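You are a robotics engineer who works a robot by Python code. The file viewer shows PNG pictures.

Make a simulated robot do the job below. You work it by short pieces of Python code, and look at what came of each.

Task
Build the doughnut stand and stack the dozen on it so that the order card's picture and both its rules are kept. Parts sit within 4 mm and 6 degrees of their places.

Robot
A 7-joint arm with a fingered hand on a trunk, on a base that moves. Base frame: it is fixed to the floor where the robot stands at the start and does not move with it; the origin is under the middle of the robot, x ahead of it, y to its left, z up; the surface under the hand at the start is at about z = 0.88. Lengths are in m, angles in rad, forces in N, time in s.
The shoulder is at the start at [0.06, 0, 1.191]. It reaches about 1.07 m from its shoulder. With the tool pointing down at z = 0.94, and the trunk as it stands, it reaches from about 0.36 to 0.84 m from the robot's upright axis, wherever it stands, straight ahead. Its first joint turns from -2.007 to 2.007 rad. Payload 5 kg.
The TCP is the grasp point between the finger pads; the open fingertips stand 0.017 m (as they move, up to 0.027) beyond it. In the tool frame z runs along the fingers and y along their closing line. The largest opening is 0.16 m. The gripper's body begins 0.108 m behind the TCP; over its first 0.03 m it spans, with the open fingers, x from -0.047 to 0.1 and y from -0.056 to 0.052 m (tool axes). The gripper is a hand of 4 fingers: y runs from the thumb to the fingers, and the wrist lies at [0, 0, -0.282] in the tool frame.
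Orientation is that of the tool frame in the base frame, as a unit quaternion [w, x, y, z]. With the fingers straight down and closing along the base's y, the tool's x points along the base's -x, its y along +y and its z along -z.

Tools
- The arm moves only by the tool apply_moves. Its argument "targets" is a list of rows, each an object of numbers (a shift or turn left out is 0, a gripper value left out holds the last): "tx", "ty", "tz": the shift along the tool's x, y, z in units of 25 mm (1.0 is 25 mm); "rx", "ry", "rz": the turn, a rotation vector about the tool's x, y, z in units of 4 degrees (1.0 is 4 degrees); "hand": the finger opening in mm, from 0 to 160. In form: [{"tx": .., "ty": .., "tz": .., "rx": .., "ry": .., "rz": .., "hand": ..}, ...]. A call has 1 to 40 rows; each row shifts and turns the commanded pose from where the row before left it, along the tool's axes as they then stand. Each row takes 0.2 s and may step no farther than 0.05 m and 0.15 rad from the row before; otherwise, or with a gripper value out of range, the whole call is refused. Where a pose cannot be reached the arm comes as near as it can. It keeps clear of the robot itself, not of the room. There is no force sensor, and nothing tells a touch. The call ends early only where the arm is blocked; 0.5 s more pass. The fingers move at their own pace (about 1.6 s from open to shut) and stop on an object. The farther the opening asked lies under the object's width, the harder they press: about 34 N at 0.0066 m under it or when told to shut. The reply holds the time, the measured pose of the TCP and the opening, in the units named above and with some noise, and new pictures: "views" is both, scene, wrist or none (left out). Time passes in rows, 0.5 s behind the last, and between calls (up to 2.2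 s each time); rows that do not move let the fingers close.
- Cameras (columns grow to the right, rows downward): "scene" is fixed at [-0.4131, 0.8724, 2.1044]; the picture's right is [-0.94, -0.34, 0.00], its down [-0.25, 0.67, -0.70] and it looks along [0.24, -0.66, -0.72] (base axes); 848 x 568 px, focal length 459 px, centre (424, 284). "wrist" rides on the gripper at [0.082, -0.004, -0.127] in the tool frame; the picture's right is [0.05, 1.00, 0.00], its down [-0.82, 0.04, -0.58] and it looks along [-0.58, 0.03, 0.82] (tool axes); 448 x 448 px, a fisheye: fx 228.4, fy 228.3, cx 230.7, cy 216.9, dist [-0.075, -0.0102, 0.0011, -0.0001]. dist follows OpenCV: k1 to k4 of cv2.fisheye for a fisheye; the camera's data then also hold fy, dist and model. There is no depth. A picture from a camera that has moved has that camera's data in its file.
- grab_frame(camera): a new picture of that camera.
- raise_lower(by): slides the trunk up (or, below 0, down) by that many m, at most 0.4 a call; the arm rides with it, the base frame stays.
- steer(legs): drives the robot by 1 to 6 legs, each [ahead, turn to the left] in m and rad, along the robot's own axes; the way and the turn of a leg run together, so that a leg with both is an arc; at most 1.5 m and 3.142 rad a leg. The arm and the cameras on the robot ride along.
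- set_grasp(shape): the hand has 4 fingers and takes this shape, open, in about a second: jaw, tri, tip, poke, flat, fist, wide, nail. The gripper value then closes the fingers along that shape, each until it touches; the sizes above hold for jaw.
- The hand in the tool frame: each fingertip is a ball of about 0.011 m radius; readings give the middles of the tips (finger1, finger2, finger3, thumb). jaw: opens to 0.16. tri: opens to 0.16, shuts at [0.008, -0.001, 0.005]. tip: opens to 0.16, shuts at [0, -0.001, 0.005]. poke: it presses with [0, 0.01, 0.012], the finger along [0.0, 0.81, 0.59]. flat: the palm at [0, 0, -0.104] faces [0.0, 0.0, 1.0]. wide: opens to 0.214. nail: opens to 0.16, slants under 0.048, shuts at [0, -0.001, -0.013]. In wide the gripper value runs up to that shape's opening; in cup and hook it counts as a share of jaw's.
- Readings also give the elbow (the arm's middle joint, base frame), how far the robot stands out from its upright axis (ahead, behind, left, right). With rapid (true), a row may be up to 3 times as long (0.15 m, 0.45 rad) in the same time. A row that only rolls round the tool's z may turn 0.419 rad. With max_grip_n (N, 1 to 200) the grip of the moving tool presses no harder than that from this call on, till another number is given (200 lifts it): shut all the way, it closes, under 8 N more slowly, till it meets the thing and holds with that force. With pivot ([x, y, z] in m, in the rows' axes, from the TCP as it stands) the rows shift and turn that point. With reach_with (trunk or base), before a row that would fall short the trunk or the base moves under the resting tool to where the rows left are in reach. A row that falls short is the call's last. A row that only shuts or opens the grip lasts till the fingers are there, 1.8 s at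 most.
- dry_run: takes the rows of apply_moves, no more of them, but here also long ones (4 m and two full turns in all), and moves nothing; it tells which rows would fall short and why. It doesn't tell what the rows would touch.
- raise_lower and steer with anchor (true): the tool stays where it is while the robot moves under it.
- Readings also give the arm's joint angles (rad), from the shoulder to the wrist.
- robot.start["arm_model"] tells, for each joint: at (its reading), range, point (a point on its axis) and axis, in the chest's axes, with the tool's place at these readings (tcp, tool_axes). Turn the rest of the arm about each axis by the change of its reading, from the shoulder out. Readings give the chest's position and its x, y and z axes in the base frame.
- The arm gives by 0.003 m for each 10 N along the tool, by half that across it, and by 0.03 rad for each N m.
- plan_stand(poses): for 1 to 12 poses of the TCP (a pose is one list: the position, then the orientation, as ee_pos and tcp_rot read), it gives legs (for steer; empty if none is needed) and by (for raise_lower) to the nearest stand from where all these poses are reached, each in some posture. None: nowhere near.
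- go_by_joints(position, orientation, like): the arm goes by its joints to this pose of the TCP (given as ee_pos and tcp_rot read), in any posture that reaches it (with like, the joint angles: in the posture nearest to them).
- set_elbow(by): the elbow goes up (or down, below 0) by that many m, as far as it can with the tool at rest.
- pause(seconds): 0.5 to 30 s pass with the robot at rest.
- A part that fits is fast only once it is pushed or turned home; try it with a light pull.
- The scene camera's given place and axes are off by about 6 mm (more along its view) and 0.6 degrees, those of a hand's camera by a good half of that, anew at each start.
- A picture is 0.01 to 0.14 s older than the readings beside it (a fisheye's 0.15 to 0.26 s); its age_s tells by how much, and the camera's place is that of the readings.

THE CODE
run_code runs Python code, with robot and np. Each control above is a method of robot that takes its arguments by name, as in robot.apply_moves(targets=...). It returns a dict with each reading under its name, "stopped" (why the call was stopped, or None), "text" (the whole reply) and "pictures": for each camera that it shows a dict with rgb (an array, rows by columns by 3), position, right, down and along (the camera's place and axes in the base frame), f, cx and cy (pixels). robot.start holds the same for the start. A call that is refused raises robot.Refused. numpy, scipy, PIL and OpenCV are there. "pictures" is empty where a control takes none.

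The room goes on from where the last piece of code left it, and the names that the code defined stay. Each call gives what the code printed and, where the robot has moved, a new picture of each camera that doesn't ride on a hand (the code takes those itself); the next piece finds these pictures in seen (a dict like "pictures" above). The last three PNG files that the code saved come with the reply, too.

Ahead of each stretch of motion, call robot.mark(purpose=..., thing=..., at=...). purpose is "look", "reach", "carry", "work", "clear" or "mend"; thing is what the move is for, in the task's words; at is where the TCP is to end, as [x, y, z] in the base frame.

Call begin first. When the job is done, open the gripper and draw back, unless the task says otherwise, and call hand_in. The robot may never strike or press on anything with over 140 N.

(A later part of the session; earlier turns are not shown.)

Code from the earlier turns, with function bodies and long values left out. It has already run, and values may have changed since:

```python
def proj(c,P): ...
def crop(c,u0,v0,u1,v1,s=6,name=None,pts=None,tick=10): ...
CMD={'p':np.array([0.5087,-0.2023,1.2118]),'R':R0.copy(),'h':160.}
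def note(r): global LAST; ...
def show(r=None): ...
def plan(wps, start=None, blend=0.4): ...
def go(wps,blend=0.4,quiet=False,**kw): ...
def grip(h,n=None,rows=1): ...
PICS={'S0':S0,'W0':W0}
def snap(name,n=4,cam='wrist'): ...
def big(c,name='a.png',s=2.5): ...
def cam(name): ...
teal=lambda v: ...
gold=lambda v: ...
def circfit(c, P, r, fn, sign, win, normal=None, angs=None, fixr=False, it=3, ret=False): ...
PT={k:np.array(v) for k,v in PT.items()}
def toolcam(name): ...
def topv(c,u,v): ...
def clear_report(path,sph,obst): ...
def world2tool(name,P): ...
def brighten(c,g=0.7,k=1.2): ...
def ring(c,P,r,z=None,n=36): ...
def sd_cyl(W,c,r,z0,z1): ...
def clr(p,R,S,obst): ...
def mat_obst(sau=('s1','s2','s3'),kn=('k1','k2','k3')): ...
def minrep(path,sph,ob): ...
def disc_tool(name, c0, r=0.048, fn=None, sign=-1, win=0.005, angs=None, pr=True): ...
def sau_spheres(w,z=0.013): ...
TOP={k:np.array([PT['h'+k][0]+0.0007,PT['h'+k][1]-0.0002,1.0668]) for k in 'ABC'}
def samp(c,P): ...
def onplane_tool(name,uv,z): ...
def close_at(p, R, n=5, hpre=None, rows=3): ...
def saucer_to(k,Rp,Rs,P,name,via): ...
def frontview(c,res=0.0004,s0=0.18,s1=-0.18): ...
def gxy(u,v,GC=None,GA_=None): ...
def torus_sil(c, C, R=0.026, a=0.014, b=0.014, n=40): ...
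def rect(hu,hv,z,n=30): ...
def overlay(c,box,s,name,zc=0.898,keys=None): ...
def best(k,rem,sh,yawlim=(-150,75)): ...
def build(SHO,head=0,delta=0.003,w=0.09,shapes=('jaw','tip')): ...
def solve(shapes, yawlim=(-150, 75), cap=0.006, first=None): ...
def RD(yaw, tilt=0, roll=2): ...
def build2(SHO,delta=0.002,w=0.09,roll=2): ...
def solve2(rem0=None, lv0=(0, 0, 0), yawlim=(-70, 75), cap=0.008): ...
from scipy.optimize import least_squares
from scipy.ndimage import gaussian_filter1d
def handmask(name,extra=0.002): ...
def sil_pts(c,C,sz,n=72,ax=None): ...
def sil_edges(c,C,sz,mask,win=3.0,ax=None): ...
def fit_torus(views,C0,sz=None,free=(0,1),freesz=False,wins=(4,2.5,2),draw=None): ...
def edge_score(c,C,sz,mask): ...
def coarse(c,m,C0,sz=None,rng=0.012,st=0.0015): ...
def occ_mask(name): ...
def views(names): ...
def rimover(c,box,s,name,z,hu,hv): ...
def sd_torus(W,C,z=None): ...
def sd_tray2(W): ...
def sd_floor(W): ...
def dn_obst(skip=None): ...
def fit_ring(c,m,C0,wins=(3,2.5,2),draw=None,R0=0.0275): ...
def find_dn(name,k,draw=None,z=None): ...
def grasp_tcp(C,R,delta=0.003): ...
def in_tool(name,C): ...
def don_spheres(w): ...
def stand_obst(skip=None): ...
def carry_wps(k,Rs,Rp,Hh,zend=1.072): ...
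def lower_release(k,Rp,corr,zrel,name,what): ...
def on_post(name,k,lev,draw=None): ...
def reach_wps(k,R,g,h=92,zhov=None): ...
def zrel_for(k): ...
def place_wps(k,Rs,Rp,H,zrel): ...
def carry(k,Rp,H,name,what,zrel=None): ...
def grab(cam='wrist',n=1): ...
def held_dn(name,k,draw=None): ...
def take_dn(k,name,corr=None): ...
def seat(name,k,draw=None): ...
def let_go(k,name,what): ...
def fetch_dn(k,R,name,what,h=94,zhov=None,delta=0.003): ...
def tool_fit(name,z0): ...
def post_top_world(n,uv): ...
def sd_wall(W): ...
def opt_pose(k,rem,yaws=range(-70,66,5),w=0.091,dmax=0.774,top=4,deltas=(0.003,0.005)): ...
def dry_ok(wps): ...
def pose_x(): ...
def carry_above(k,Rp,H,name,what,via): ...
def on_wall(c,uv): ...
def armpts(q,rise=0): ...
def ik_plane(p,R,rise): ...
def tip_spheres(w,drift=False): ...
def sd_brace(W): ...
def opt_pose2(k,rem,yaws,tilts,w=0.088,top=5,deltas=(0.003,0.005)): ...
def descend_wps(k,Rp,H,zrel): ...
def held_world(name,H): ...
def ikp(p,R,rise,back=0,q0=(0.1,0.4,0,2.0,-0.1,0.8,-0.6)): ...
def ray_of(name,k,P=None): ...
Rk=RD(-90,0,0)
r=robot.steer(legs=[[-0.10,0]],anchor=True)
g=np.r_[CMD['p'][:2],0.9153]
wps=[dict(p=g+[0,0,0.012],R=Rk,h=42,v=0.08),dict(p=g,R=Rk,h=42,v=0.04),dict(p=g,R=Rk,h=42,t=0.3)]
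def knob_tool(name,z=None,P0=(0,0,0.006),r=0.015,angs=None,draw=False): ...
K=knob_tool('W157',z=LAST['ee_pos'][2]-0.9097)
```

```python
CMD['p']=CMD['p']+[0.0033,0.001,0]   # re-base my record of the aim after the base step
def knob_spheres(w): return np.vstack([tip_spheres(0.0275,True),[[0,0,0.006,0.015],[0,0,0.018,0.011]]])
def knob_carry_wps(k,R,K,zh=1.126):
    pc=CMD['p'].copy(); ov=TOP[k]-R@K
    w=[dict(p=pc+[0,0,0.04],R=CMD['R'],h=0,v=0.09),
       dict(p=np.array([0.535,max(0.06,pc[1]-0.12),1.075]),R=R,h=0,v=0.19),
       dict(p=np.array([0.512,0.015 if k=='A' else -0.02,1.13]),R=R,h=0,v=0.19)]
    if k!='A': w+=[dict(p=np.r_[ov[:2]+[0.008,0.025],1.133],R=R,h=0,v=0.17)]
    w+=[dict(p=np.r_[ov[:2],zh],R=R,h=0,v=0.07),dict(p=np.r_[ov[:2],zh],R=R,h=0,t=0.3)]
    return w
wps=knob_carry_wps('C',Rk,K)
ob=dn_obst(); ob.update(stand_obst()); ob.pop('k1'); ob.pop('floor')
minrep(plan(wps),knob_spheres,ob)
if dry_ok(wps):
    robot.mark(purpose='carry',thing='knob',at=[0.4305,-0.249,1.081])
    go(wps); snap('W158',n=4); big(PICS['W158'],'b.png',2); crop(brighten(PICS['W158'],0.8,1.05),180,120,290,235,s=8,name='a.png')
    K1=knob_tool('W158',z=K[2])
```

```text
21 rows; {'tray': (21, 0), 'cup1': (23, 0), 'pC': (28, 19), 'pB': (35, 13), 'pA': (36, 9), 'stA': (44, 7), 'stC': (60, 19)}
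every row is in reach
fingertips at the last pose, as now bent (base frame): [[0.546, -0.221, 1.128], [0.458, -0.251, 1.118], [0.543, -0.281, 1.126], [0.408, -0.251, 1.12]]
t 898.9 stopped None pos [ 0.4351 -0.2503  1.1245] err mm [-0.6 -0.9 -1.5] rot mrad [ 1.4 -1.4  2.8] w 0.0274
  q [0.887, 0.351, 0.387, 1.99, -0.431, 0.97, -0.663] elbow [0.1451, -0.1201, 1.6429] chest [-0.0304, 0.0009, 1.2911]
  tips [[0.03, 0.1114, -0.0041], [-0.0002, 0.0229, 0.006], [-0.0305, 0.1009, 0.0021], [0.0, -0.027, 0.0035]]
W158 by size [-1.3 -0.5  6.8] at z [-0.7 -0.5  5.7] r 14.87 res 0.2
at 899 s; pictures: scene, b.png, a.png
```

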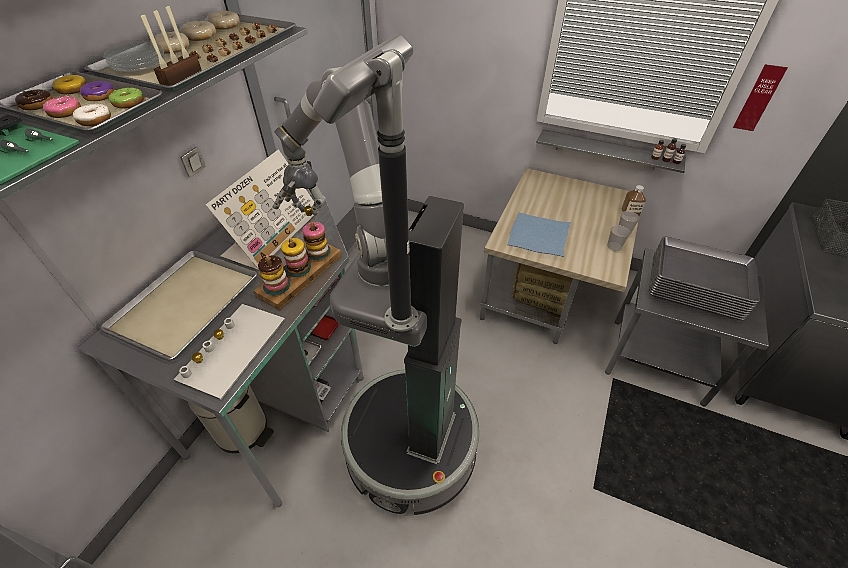

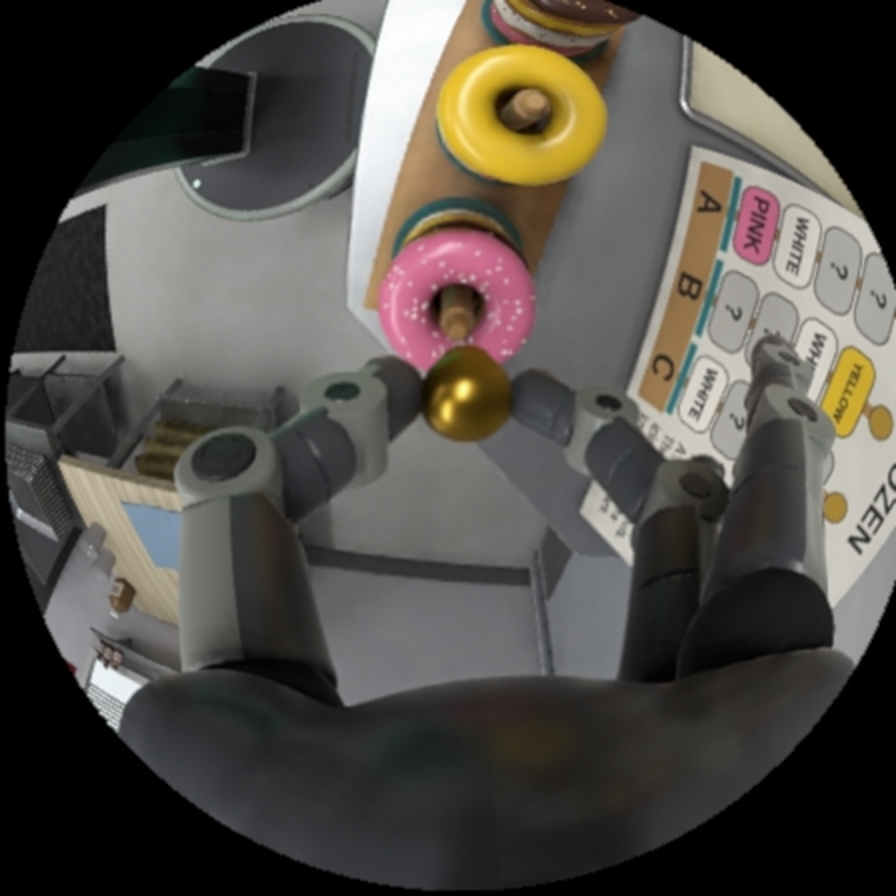

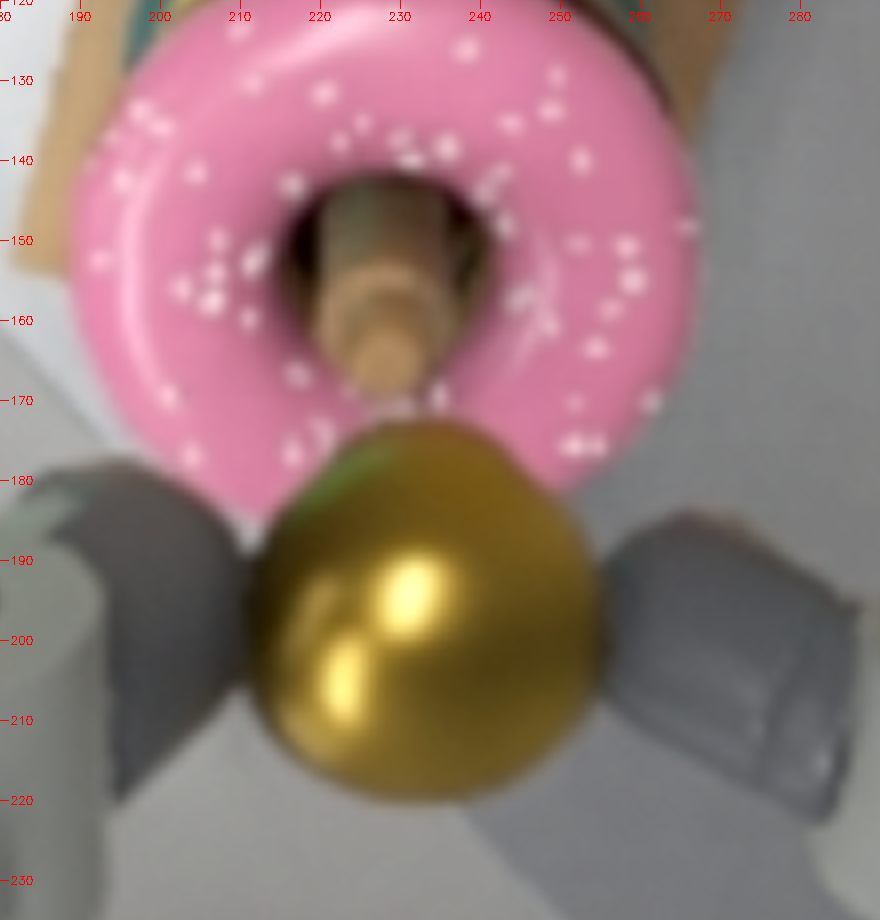

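```python
zt=LAST['ee_pos'][2]-1.0668
print('tenon top',onplane_tool('W158',(228.3,165.0),zt)*1000,'shoulder',onplane_tool('W158',(228.0,159.8),zt+0.012)*1000)
print('neck edge on mat',onplane_tool('W156',(231.5,172.2),0.0261)*1000, onplane_tool('W157',(233,171.4),0.0257)*1000,'now',onplane_tool('W158',(233,172),0.0257)*1000)
ct=toolcam('W158')
T=onplane_tool('W158',(228.3,165.0),zt)
pts=ring(ct,T,0.0036,n=16)+ring(ct,T+[0,0,0.012],0.0075,n=24)+ring(ct,[K1[0],K1[1],0.0257],0.010,n=24)
crop(brighten(PICS['W158'],0.8,1.05),208,140,252,184,s=22,name='a.png',pts=pts,tick=5)
c=cam('W158')
for k,z in (('C',0.925),('B',0.925)):
    print(k,circfit(c,[*PT['h'+k][:2],z],0.047,teal,-1,0.006,angs=np.arange(40,140,4) if k=='C' else np.arange(170,260,4)))
print('tenon world',held_world('W158',T))
```

```text
tenon top [ 1.8261 -4.7047 57.7   ] shoulder [ 2.1265 -5.1671 69.7   ]
neck edge on mat [ 9.1645 -2.3409 26.1   ] [10.0566 -1.3054 25.7   ] now [ 9.5745 -1.2736 25.7   ]
C (array([ 0.4294, -0.2489,  0.925 ]), np.float64(0.04851375052532618), np.float64(6.766518671527666e-05))
B (array([ 0.4584, -0.138 ,  0.925 ]), np.float64(0.05337054539648295), np.float64(0.00010994412265686454))
tenon world [ 0.4305 -0.2484  1.0668]
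at 899 s; pictures: a.png
```

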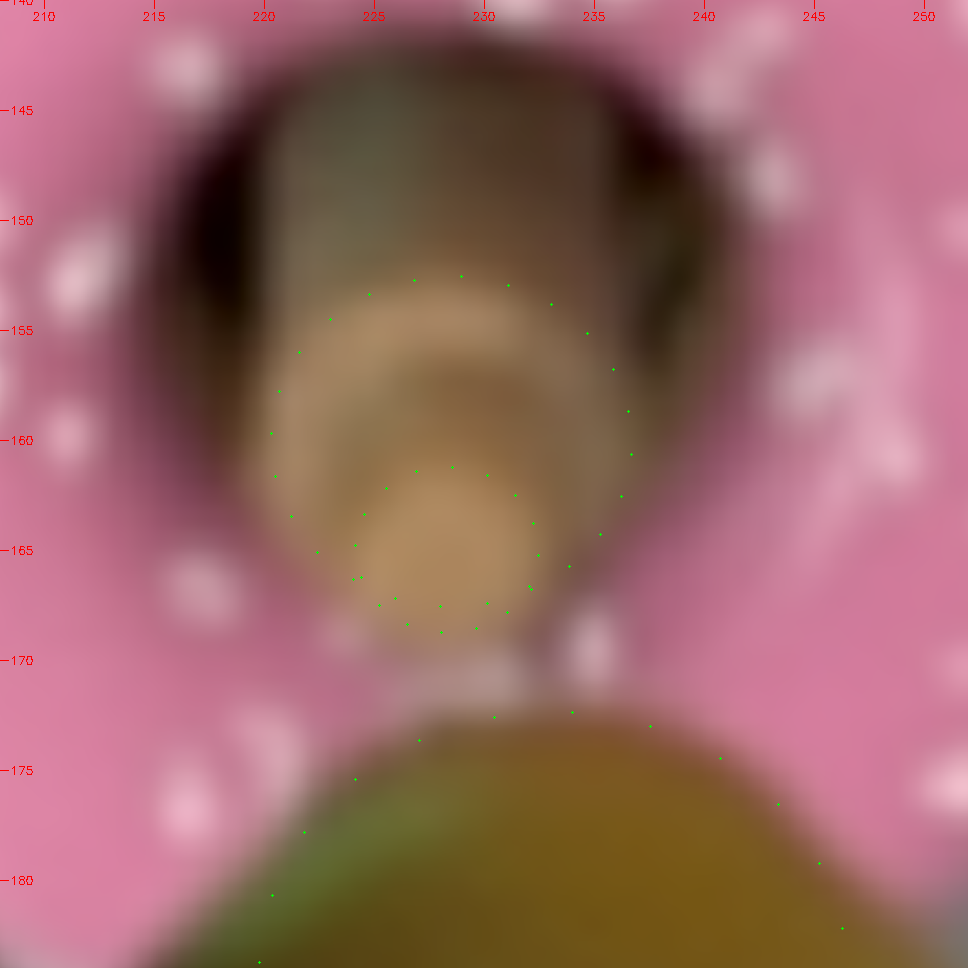

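```python
p1=CMD['p']+Rk@np.array([0.002,-0.0042,0]); p1[2]=CMD['p'][2]-(1.1245-1.0958)
wps=[dict(p=p1+[0,0,0.012],R=Rk,h=0,v=0.05),dict(p=p1,R=Rk,h=0,v=0.03),dict(p=p1,R=Rk,h=0,t=0.3)]
go(wps); snap('W159',n=4); K1=knob_tool('W159',z=K[2])
def post_overlay(name,T,K1,box=(208,140,258,190),s=20):
    ct=toolcam(name); zt=PICS[name]['read']['ee_pos'][2]-1.0548
    pts=ring(ct,[T[0],T[1],zt],0.008,n=24)+ring(ct,[K1[0],K1[1],K1[2]+0.02],0.010,n=24)
    o=np.array(ct['position']); 
    for dz in np.arange(0.002,0.02,0.002):
        for sg in (-1,1): pts.append(proj(ct,np.array([T[0],T[1]+sg*0.008,zt+dz])))
    crop(brighten(PICS[name],0.8,1.05),*box,s=s,name='a.png',pts=pts,tick=5)
post_overlay('W159',K1,K1)
```

```text
t 900.6 stopped None pos [ 0.4314 -0.2479  1.0958] err mm [-0.1 -0.5 -1.5] rot mrad [ 1.4 -1.4  1.4] w 0.0274
  q [0.874, 0.389, 0.374, 2.026, -0.431, 0.887, -0.62] elbow [0.156, -0.1322, 1.6342] chest [-0.0304, 0.001, 1.2911]
  tips [[0.03, 0.1114, -0.0041], [-0.0002, 0.0229, 0.006], [-0.0305, 0.1009, 0.0021], [0.0, -0.027, 0.0035]]
W159 by size [-1.2 -0.6  6.6] at z [-0.7 -0.6  5.7] r 14.9 res 0.22
at 901 s; pictures: scene, a.png
```

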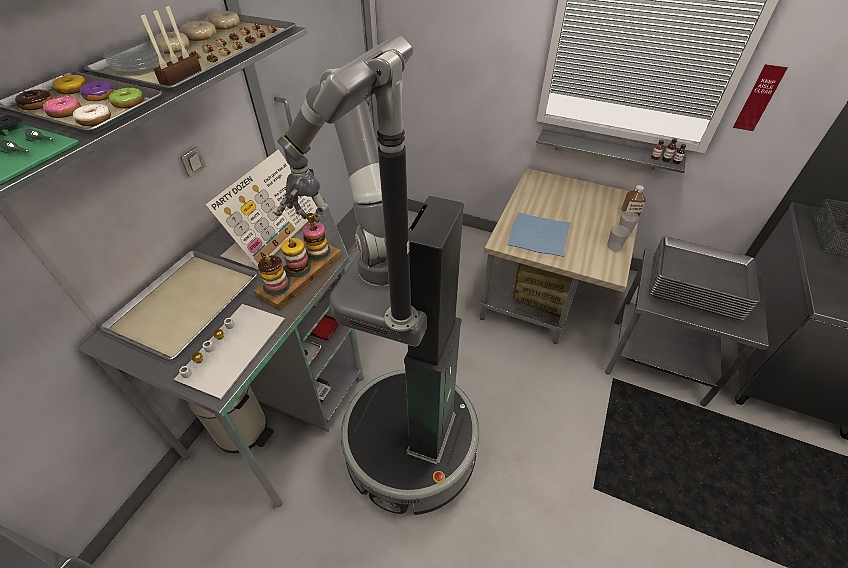

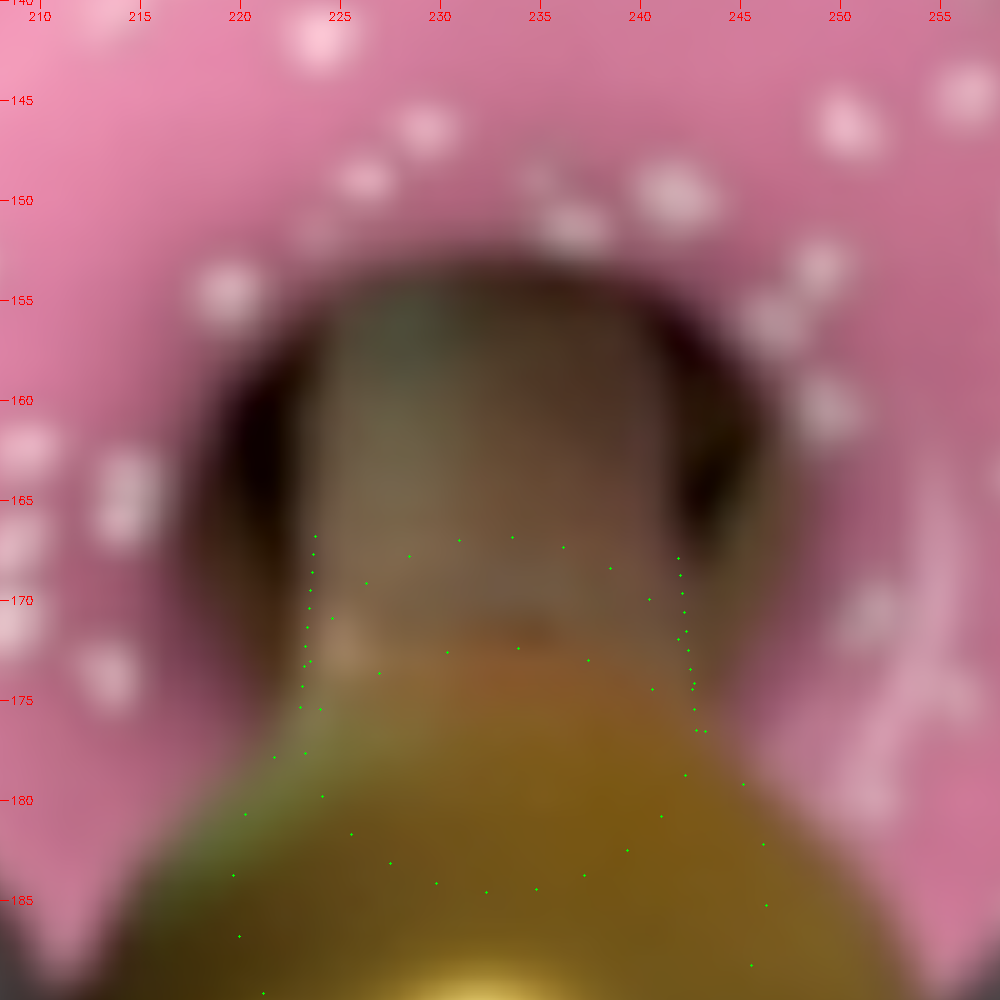

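```python
p2=CMD['p']+[-0.0002,0,-0.0155]
wps=[dict(p=p2,R=Rk,h=0,v=0.018),dict(p=p2,R=Rk,h=0,t=0.2)]
go(wps); snap('W160',n=4); K2=knob_tool('W160',z=K[2])
post_overlay('W160',K1,K2,box=(190,130,280,230),s=10)
```

```text
t 902.3 stopped None pos [ 0.4327 -0.2485  1.0807] err mm [ 1.4 -1.1 -1.1] rot mrad [ 1.4 -1.4  2.8] w 0.0273
  q [0.864, 0.415, 0.363, 2.032, -0.435, 0.85, -0.597] elbow [0.1632, -0.1363, 1.6306] chest [-0.0305, 0.0011, 1.2911]
  tips [[0.03, 0.1114, -0.0041], [-0.0002, 0.0229, 0.006], [-0.0305, 0.1009, 0.0021], [0.0, -0.027, 0.0035]]
W160 by size [-1.5 -0.5  6.6] at z [-1.  -0.5  5.7] r 14.89 res 0.23
at 902 s; pictures: scene, a.png
```

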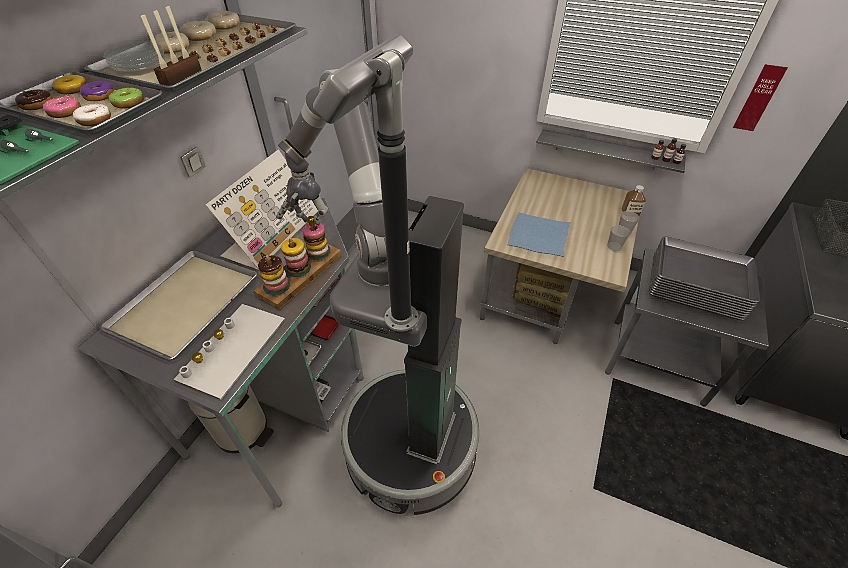

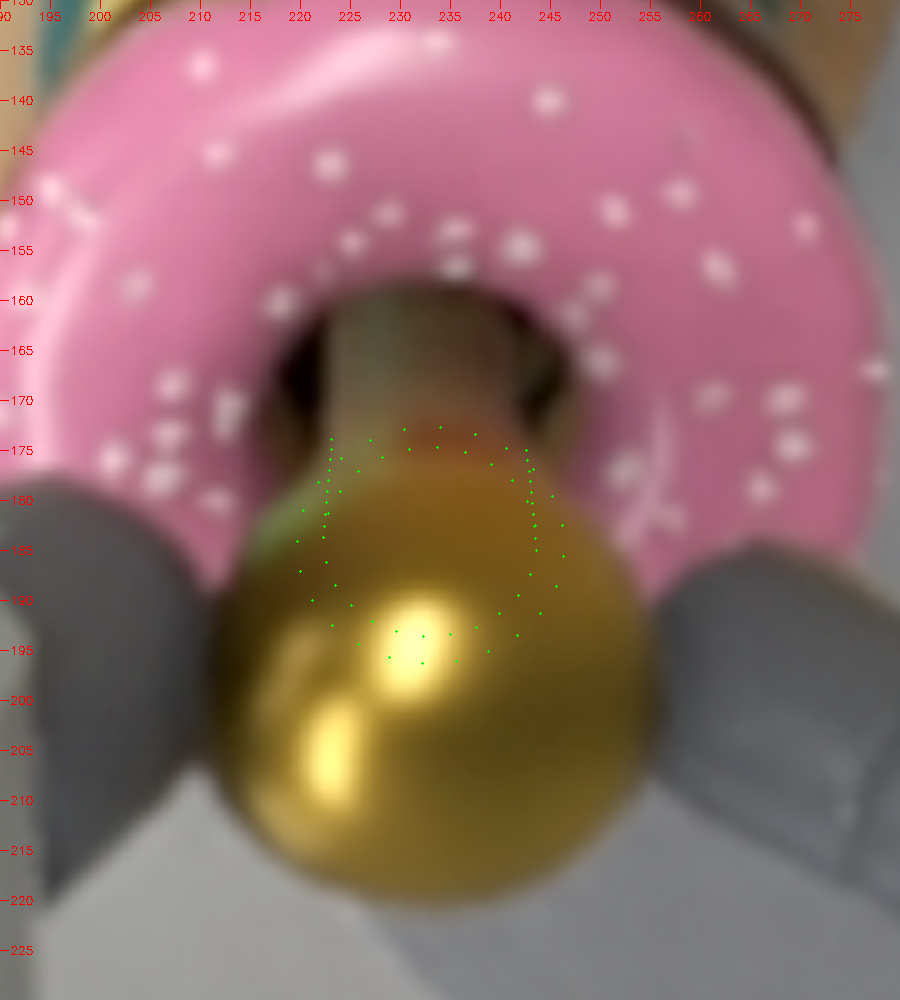

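```python
p3=np.r_[CMD['p'][:2]+[-0.001,0.0005],0.9945]
st=dict(CMD); st['h']=116
wps=[dict(p=p3+[0,0,0.015],R=Rk,h=116,v=0.1),dict(p=p3,R=Rk,h=116,v=0.04),dict(p=p3,R=Rk,h=116,t=0.2)]
ob=dn_obst(); ob.update(stand_obst()); ob.pop('k1')
minrep(plan(wps,start=st),tip_spheres,ob)
robot.mark(purpose='work',thing='knob on post C',at=[float(p3[0]),float(p3[1]),0.985])
grip(116)
go(wps); snap('W161',n=4); big(brighten(PICS['W161'],0.8,1.05),'b.png',2); crop(brighten(PICS['W161'],0.7,1.1),180,250,290,360,s=9,name='a.png')
```

```text
9 rows; {'stC': (13, 7), 'pC': (27, 7), 'pB': (37, 7), 'stB': (39, 7), 'sauC': (56, 7), 'brace': (57, 3), 'board': (64, 7)}
t 904.4 stopped None pos [ 0.4322 -0.2486  1.0802] err mm [ 0.9 -1.2 -1.6] rot mrad [ 1.4 -1.4  2.8] w 0.1157
  q [0.864, 0.417, 0.361, 2.032, -0.435, 0.846, -0.595] elbow [0.1632, -0.1363, 1.6306] chest [-0.0304, 0.001, 1.2911]
  tips [[0.0307, 0.1246, -0.0149], [-0.0006, 0.0677, 0.0073], [-0.0301, 0.1227, -0.0133], [-0.0003, -0.0701, 0.0036]]
t 906.4 stopped None pos [ 0.4306 -0.2475  0.992 ] err mm [ 0.3 -0.6 -2.5] rot mrad [ 2.8 -2.8  2.8] w 0.1161
  q [0.798, 0.588, 0.284, 2.051, -0.463, 0.627, -0.461] elbow [0.2102, -0.169, 1.5924] chest [-0.0294, 0.0, 1.2917]
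  tips [[0.0298, 0.1241, -0.0149], [-0.0006, 0.0677, 0.0073], [-0.0301, 0.1227, -0.0133], [-0.0003, -0.0701, 0.0036]]
at 906 s; pictures: scene, b.png, a.png
```

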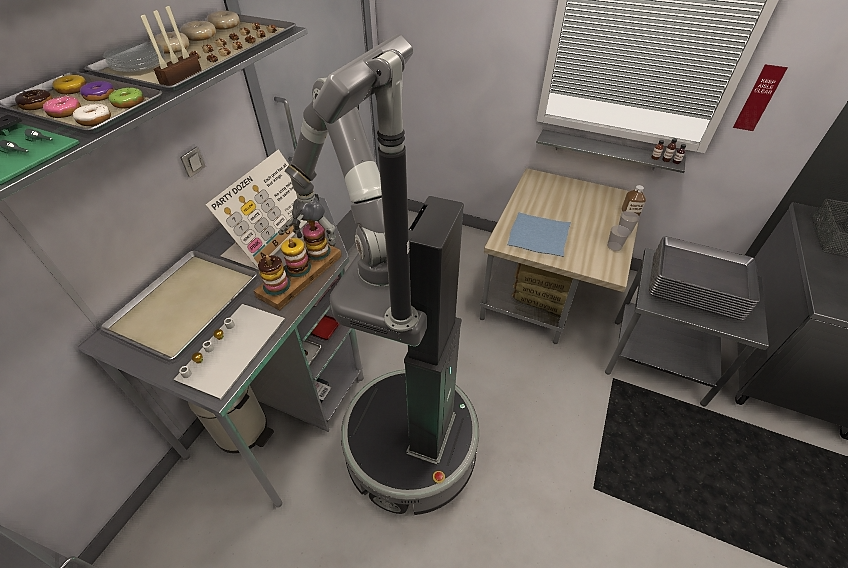

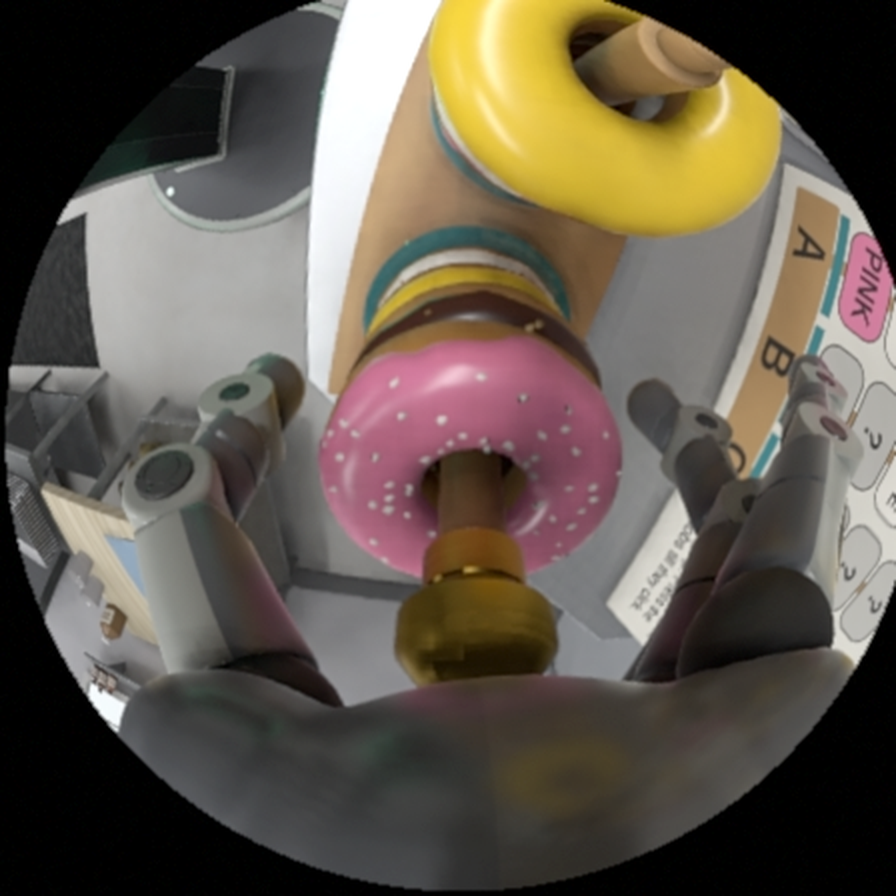

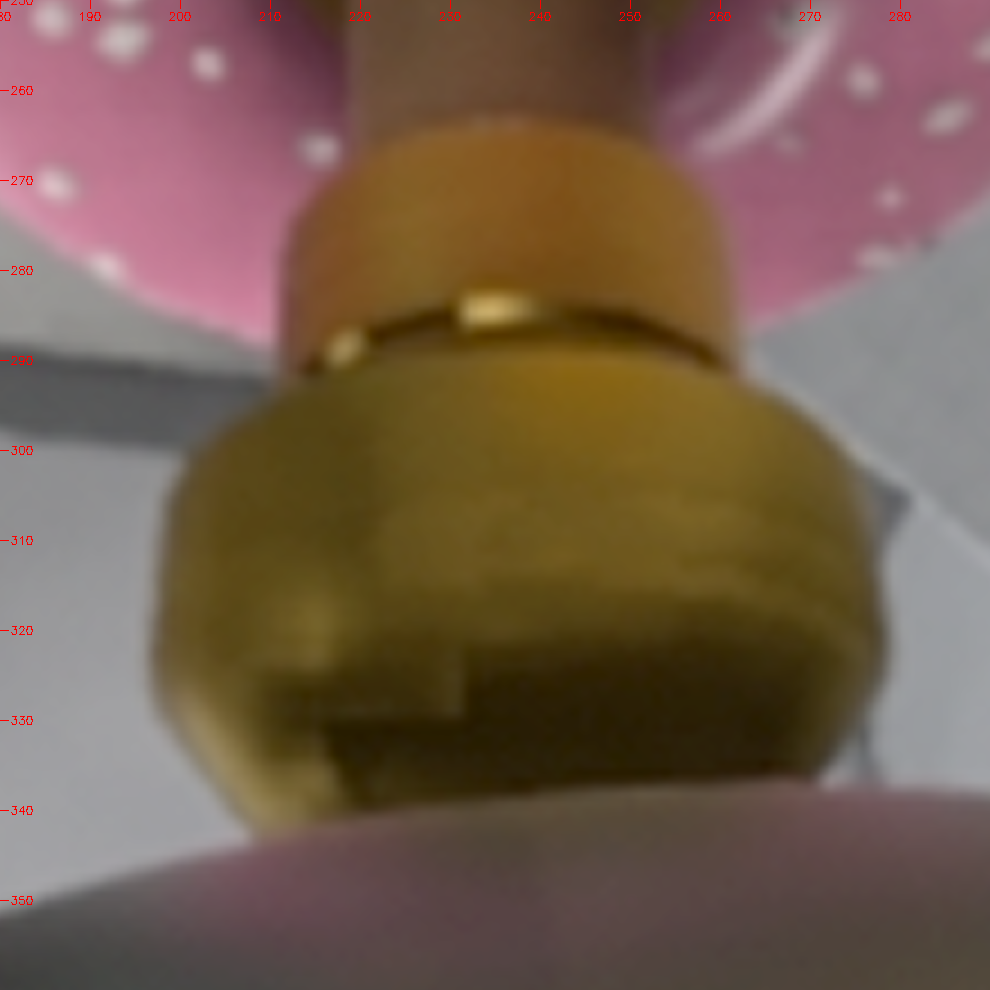

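```python
def edge_v(name,u0,u1,v0,v1,fn,sign):
    im=PICS[name]['rgb'].astype(float); a=fn(im[v0:v1,u0:u1+1]).mean(1); g=sign*gaussian_filter1d(a,1.0,order=1,mode='nearest')
    w=np.clip(g-0.5*g.max(),0,None); return v0+(w*np.arange(len(a))).sum()/w.sum()
def collar(name,u=236,v0=250,v1=280,xc=0.0):
    v=edge_v(name,u-3,u+3,v0,v1,gold,1)
    ct=toolcam(name); o=np.array(ct['position']); P=onplane_tool(name,(u,v),-0.06); d=P-o
    Q=o+d*(xc+0.010-o[0])/d[0]
    z=PICS[name]['read']['ee_pos'][2]-Q[2]
    print(name,'collar edge v',round(v,2),'tool',np.round(Q*1000,1),'world z',round(z,4)); return z
collar('W161')
ct=toolcam('W161')
for xc in (-0.001,0,0.001):
    pts=ring(ct,[xc,-0.0003,-0.0635],0.010,n=36)+ring(ct,[xc,-0.0003,-0.0735],0.010,n=36)
    uv=np.array(pts); print(xc,uv[:36,0].min(),uv[:36,0].max(),uv[:36,1].min(),uv[36:,0].min(),uv[36:,0].max(),uv[36:,1].min())
pts=ring(ct,[0,-0.0003,-0.0635],0.010,n=36)+ring(ct,[0,-0.0003,-0.0735],0.010,n=36)+ring(ct,[0,-0.0003,-0.0835],0.015,n=36)
crop(brighten(PICS['W161'],0.7,1.1),180,215,290,345,s=8,name='a.png',pts=pts)
print(circfit(cam('W161'),[*PT['hC'][:2],0.925],0.047,teal,-1,0.006,angs=np.arange(40,140,4)))
```

```text
W161 collar edge v 264.66 tool [ 10.   -0.4 -64.3] world z 1.0563
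-0.001 211.47077331789353 257.1195671645761 264.8041927804571 210.05143825498664 258.8073823982933 283.9438493759014
0 211.46886817694525 257.4558750035369 263.1492267355541 210.0290506395906 259.1922819018454 282.34990165556314
0.001 211.46757866149304 257.7961976191268 261.46674388537815 210.00691744065813 259.58265004492347 280.7249241322435
(array([ 0.4305, -0.2475,  0.925 ]), np.float64(0.048253854678726026), np.float64(8.126754523433977e-05))
at 906 s; pictures: a.png
```

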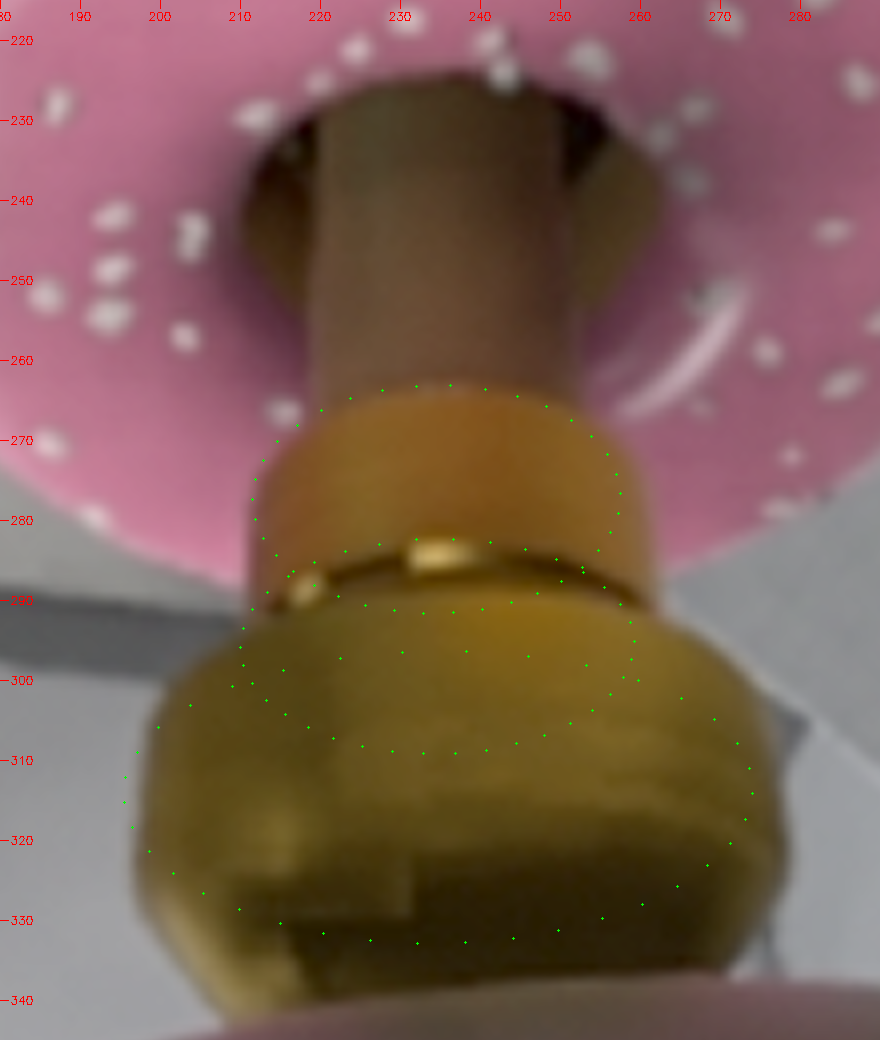

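```python
z_free=CMD['p'][2]-LAST['ee_pos'][2]
p4=CMD['p']+[0,0,-0.009]
go([dict(p=p4,R=Rk,h=116,v=0.012),dict(p=p4,R=Rk,h=116,t=0.2)])
snap('W162',n=3); collar('W162',v0=255,v1=292)
crop(brighten(PICS['W162'],0.7,1.1),180,215,290,345,s=8,name='a.png')
```

```text
t 907.8 stopped None pos [ 0.4309 -0.2478  0.9852] err mm [ 0.6 -0.9 -0.3] rot mrad [ 1.4 -1.4  2.8] w 0.1161
  q [0.791, 0.606, 0.276, 2.053, -0.466, 0.606, -0.447] elbow [0.2125, -0.1709, 1.5878] chest [-0.0295, 0.0, 1.2917]
  tips [[0.0298, 0.1241, -0.0149], [-0.0006, 0.0677, 0.0073], [-0.0301, 0.1227, -0.0133], [-0.0003, -0.0701, 0.0036]]
W162 collar edge v 283.87 tool [ 10.   -0.5 -74.2] world z 1.0594
at 908 s; pictures: scene, a.png
```

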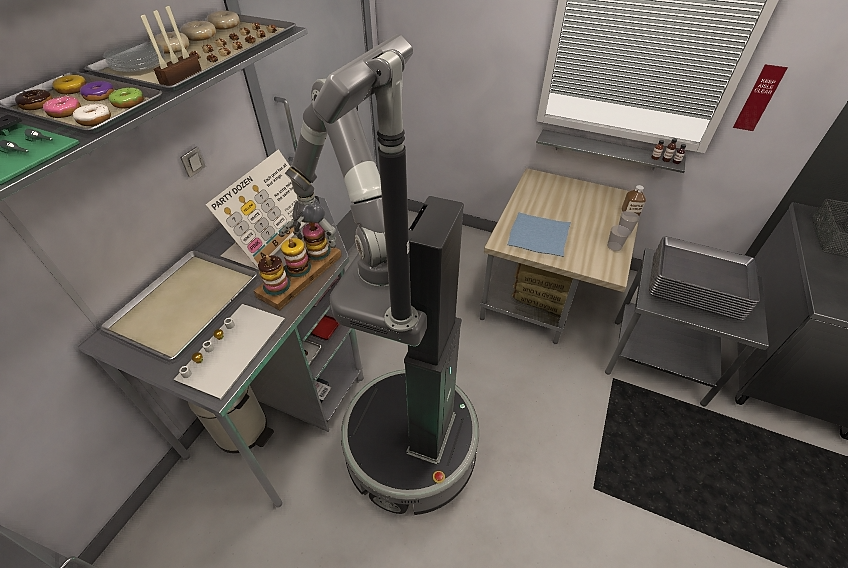

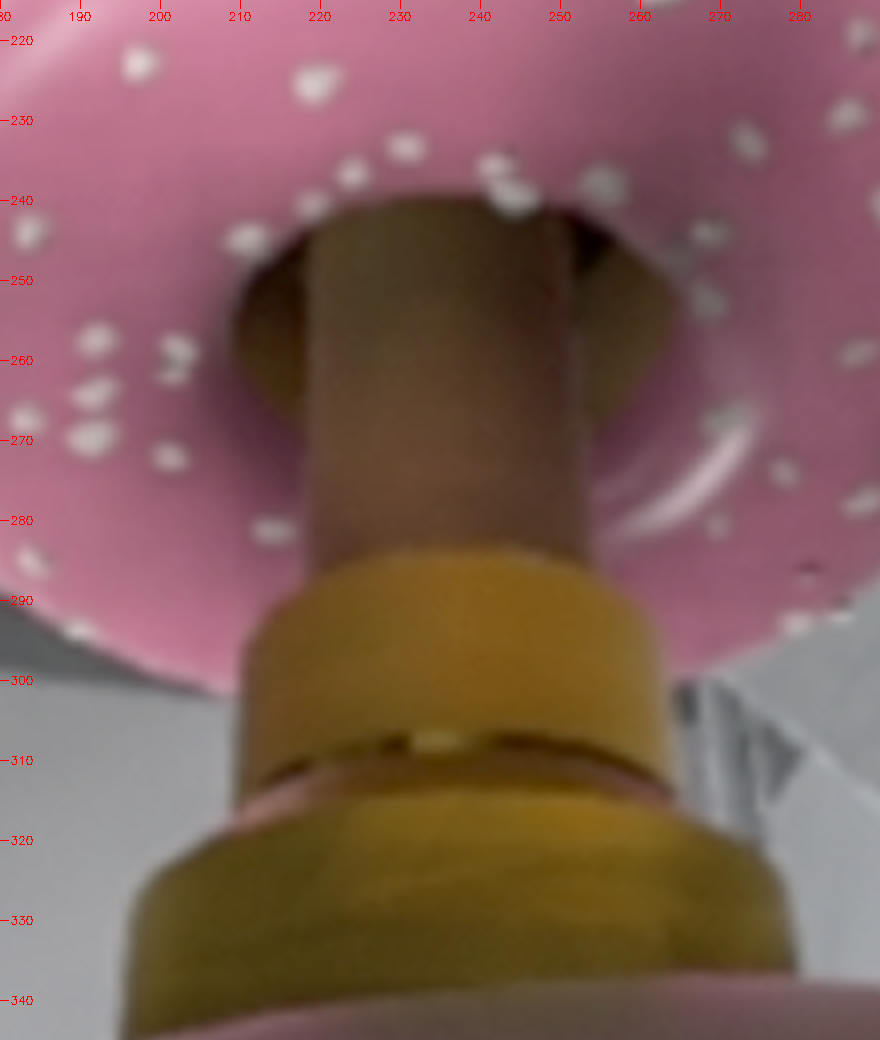

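```python
import cv2
def sprinkles(name,box=(160,165,320,300)):
    im=PICS[name]['rgb'].astype(np.float32); g=im[...,1]
    d=cv2.GaussianBlur(g,(0,0),1.0)-cv2.GaussianBlur(g,(0,0),3.0)
    mx=cv2.dilate(d,np.ones((5,5))); out=[]
    for v,u in zip(*np.where((d==mx)&(d>9))):
        if box[0]<u<box[2] and box[1]<v<box[3]:
            w=np.clip(d[v-2:v+3,u-2:u+3]-0.4*d[v,u],0,None); yy,xx=np.mgrid[-2:3,-2:3]
            out.append((u+(w*xx).sum()/w.sum(),v+(w*yy).sum()/w.sum()))
    return np.array(out)
def on_torus_tool(name,uv,C):
    ct=toolcam(name); o=np.array(ct['position']); d=onplane_tool(name,uv,-0.05)-o; d/=np.linalg.norm(d)
    for s in np.arange(0.05,0.2,0.0002):
        P=o+d*s; q=P-C
        if np.hypot(np.hypot(q[0],q[1])-0.0278,q[2])<0.0140: return P
def hand_shift(n0,n1,guess):
    z0=PICS[n0]['read']['ee_pos'][2]; C=np.array([0,0,z0-1.0245])
    P=[on_torus_tool(n0,uv,C) for uv in sprinkles(n0)]; P=np.array([p for p in P if p is not None and p[2]<C[2]-0.005])
    S=sprinkles(n1,(150,150,330,330)); ct=toolcam(n1)
    def res(t):
        U=np.array([proj(ct,p-t) for p in P]); D=U[:,None,:]-S[None]; j=np.argmin((D**2).sum(2),1); return (U-S[j]).ravel()
    best=min((least_squares(res,np.array([0,0,guess+dz]),loss='cauchy',f_scale=0.5,x_scale=0.001) for dz in (-0.004,-0.002,0,0.002)),key=lambda o:o.cost)
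    print(n0,'->',n1,'hand moved (tool mm)',np.round(best.x*1000,2),'n',len(P),'med res',round(float(np.median(np.abs(best.fun))),2)); return best.x
hand_shift('W161','W162',0.008)
snap('W162b',n=3); hand_shift('W162','W162b',0.0); collar('W162b',v0=255,v1=292)
```

```text
W161 -> W162 hand moved (tool mm) [0.92 0.   9.63] n 46 med res 0.21
W162 -> W162b hand moved (tool mm) [ 0.01 -0.   -0.01] n 40 med res 0.01
W162b collar edge v 283.84 tool [ 10.   -0.5 -74.2] world z 1.0594
at 908 s; pictures: none, as the robot has not moved
```

```python
p5=CMD['p']+[0,0,-0.007]
go([dict(p=p5,R=Rk,h=116,v=0.012),dict(p=p5,R=Rk,h=116,t=0.2)])
snap('W163',n=3); collar('W163',v0=270,v1=304); t=hand_shift('W162','W163',0.005)
crop(brighten(PICS['W163'],0.7,1.1),180,215,290,345,s=8,name='a.png')
```

```text
t 909.1 stopped None pos [ 0.4319 -0.2477  0.9787] err mm [ 1.6 -0.8  0.2] rot mrad [ 1.4 -4.2  1.4] w 0.1161
  q [0.785, 0.618, 0.271, 2.049, -0.468, 0.593, -0.44] elbow [0.217, -0.1705, 1.583] chest [-0.0298, 0.0002, 1.2918]
  tips [[0.0298, 0.1241, -0.0149], [-0.0006, 0.0677, 0.0073], [-0.0301, 0.1227, -0.0133], [-0.0003, -0.0701, 0.0036]]
W163 collar edge v 288.79 tool [ 10.   -0.6 -76.6] world z 1.0553
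W162 -> W163 hand moved (tool mm) [-0.42  0.5   5.37] n 40 med res 0.19
at 909 s; pictures: scene, a.png
```

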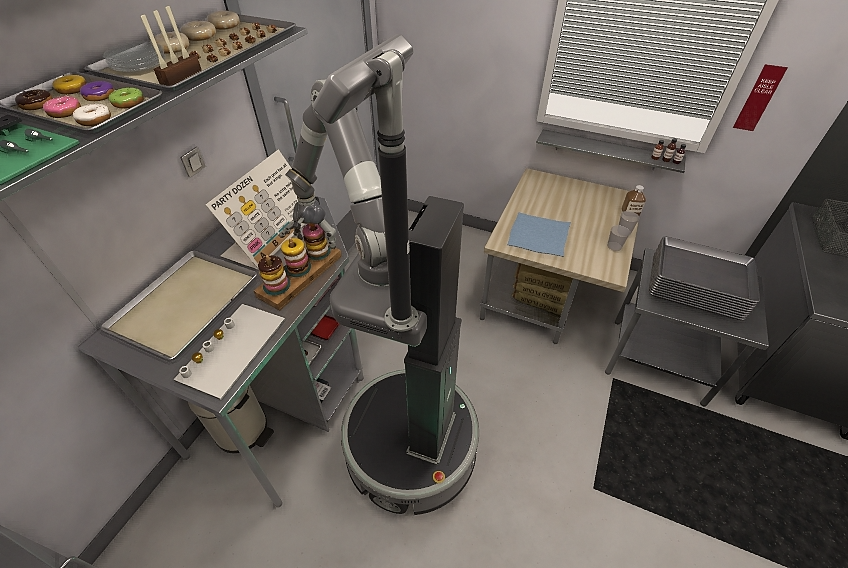

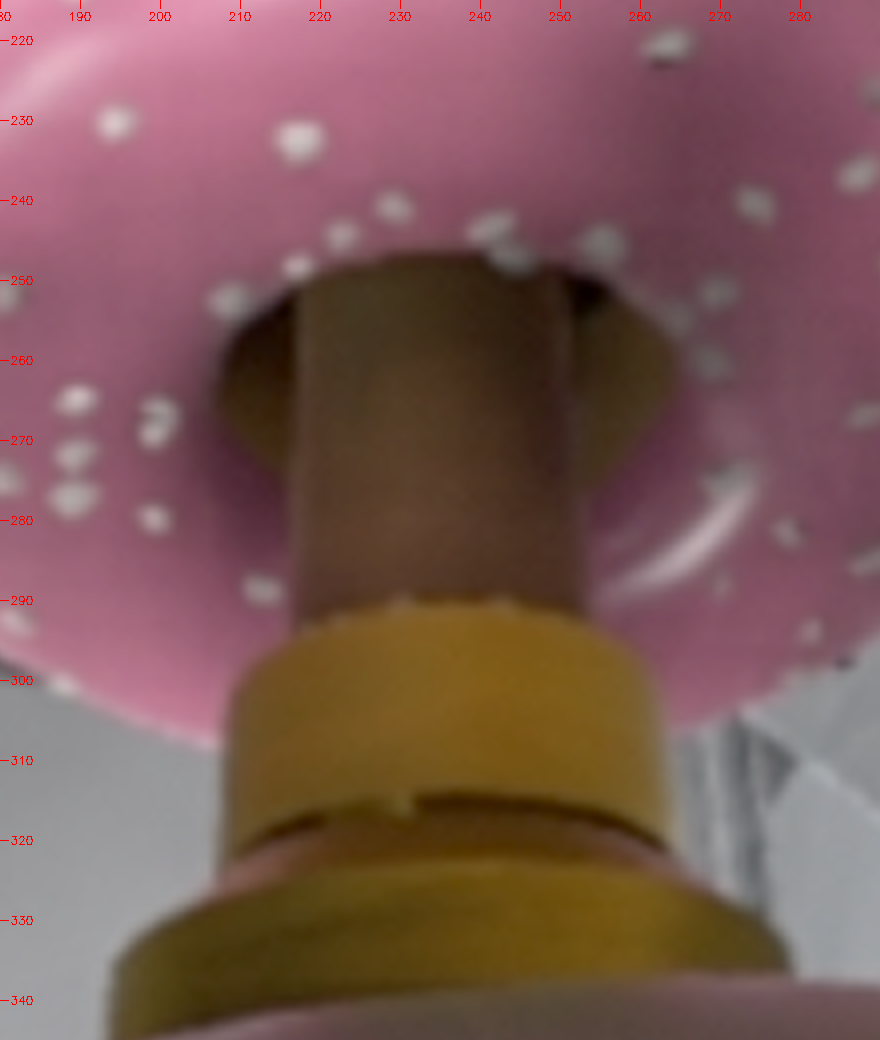

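```python
p6=CMD['p']+[0,0,-0.007]
go([dict(p=p6,R=Rk,h=116,v=0.012),dict(p=p6,R=Rk,h=116,t=0.2)])
snap('W164',n=3); collar('W164',v0=275,v1=308); t=hand_shift('W163','W164',0.002)
crop(brighten(PICS['W164'],0.7,1.1),180,215,290,345,s=8,name='a.png')
```

```text
t 910.4 stopped None pos [ 0.4314 -0.248   0.9771] err mm [ 1.1 -1.1  5.6] rot mrad [ 1.4 -7.1 -0. ] w 0.1161
  q [0.782, 0.621, 0.267, 2.047, -0.468, 0.586, -0.436] elbow [0.2161, -0.173, 1.583] chest [-0.0318, -0.0, 1.2903]
  tips [[0.0298, 0.1241, -0.0149], [-0.0006, 0.0677, 0.0073], [-0.0301, 0.1227, -0.0133], [-0.0003, -0.0701, 0.0036]]
W164 collar edge v 291.33 tool [ 10.   -0.6 -77.8] world z 1.0549
W163 -> W164 hand moved (tool mm) [-0.41  0.1   1.47] n 35 med res 0.21
at 910 s; pictures: scene, a.png
```

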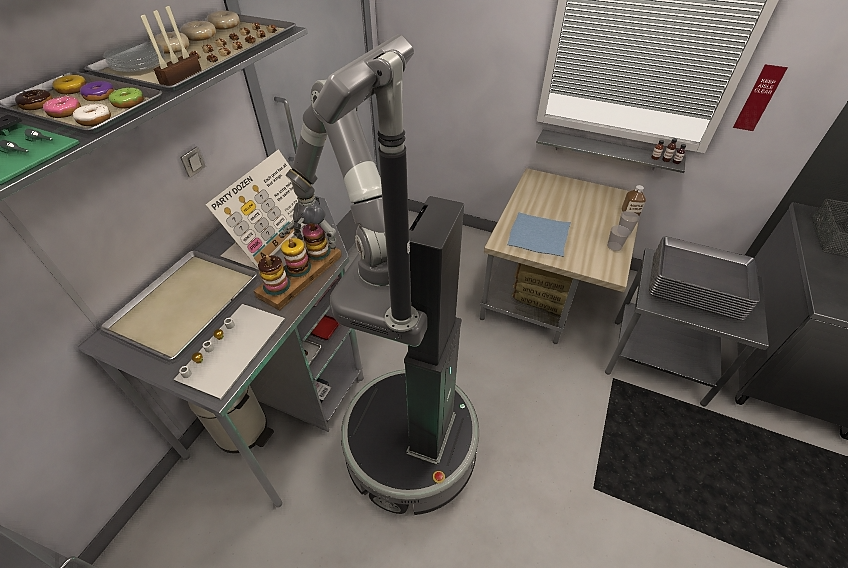

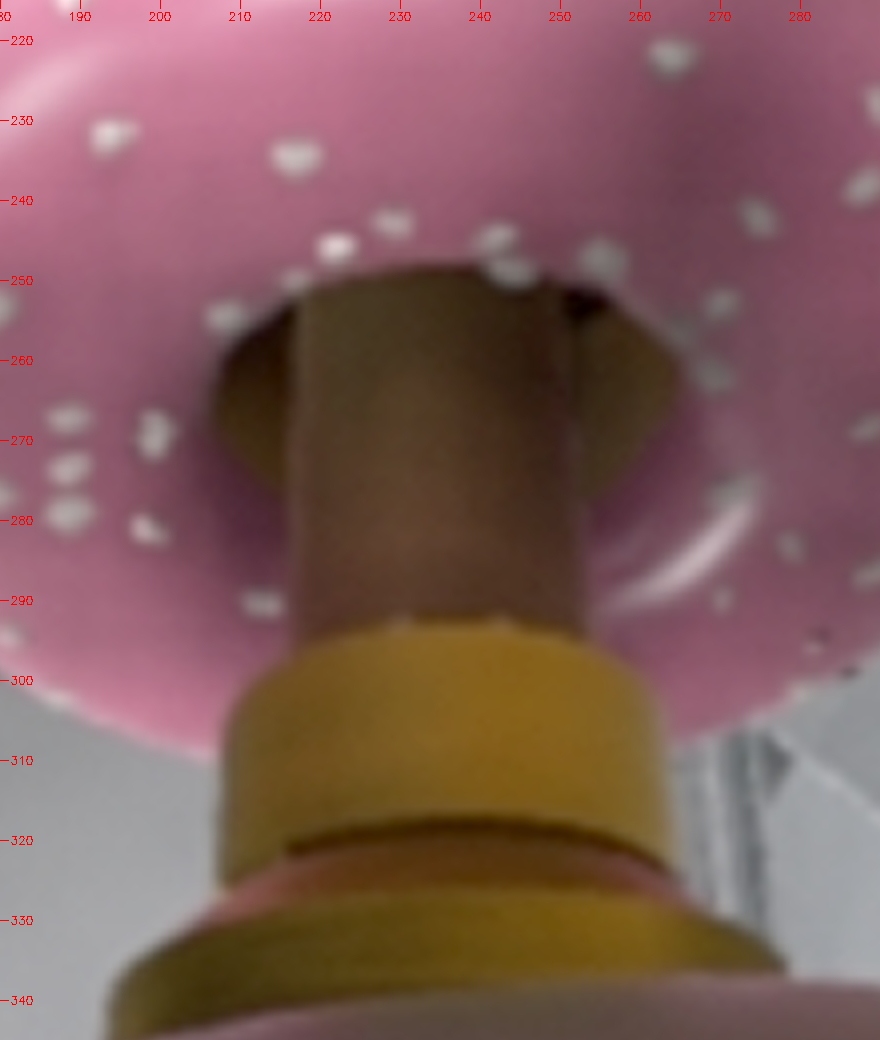

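```python
p7=CMD['p']+[0,0,-0.007]
go([dict(p=p7,R=Rk,h=116,v=0.014),dict(p=p7,R=Rk,h=116,t=0.1)])
snap('W165',n=3); collar('W165',v0=275,v1=308); t=hand_shift('W164','W165',0.001)
crop(brighten(PICS['W165'],0.7,1.1),180,215,290,345,s=8,name='a.png')
```

```text
t 911.5 stopped None pos [ 0.4323 -0.249   0.9764] err mm [ 2.  -2.1 11.9] rot mrad [-4.2 -9.9 -0. ] w 0.1161
  q [0.78, 0.625, 0.265, 2.044, -0.468, 0.585, -0.435] elbow [0.218, -0.1752, 1.5825] chest [-0.0326, 0.0016, 1.2908]
  tips [[0.0298, 0.1241, -0.0149], [-0.0006, 0.0677, 0.0073], [-0.0301, 0.1227, -0.0133], [-0.0003, -0.0701, 0.0036]]
W165 collar edge v 292.89 tool [ 10.   -0.6 -78.5] world z 1.0549
W164 -> W165 hand moved (tool mm) [0.07 1.04 0.64] n 35 med res 0.16
at 912 s; pictures: scene, a.png
```

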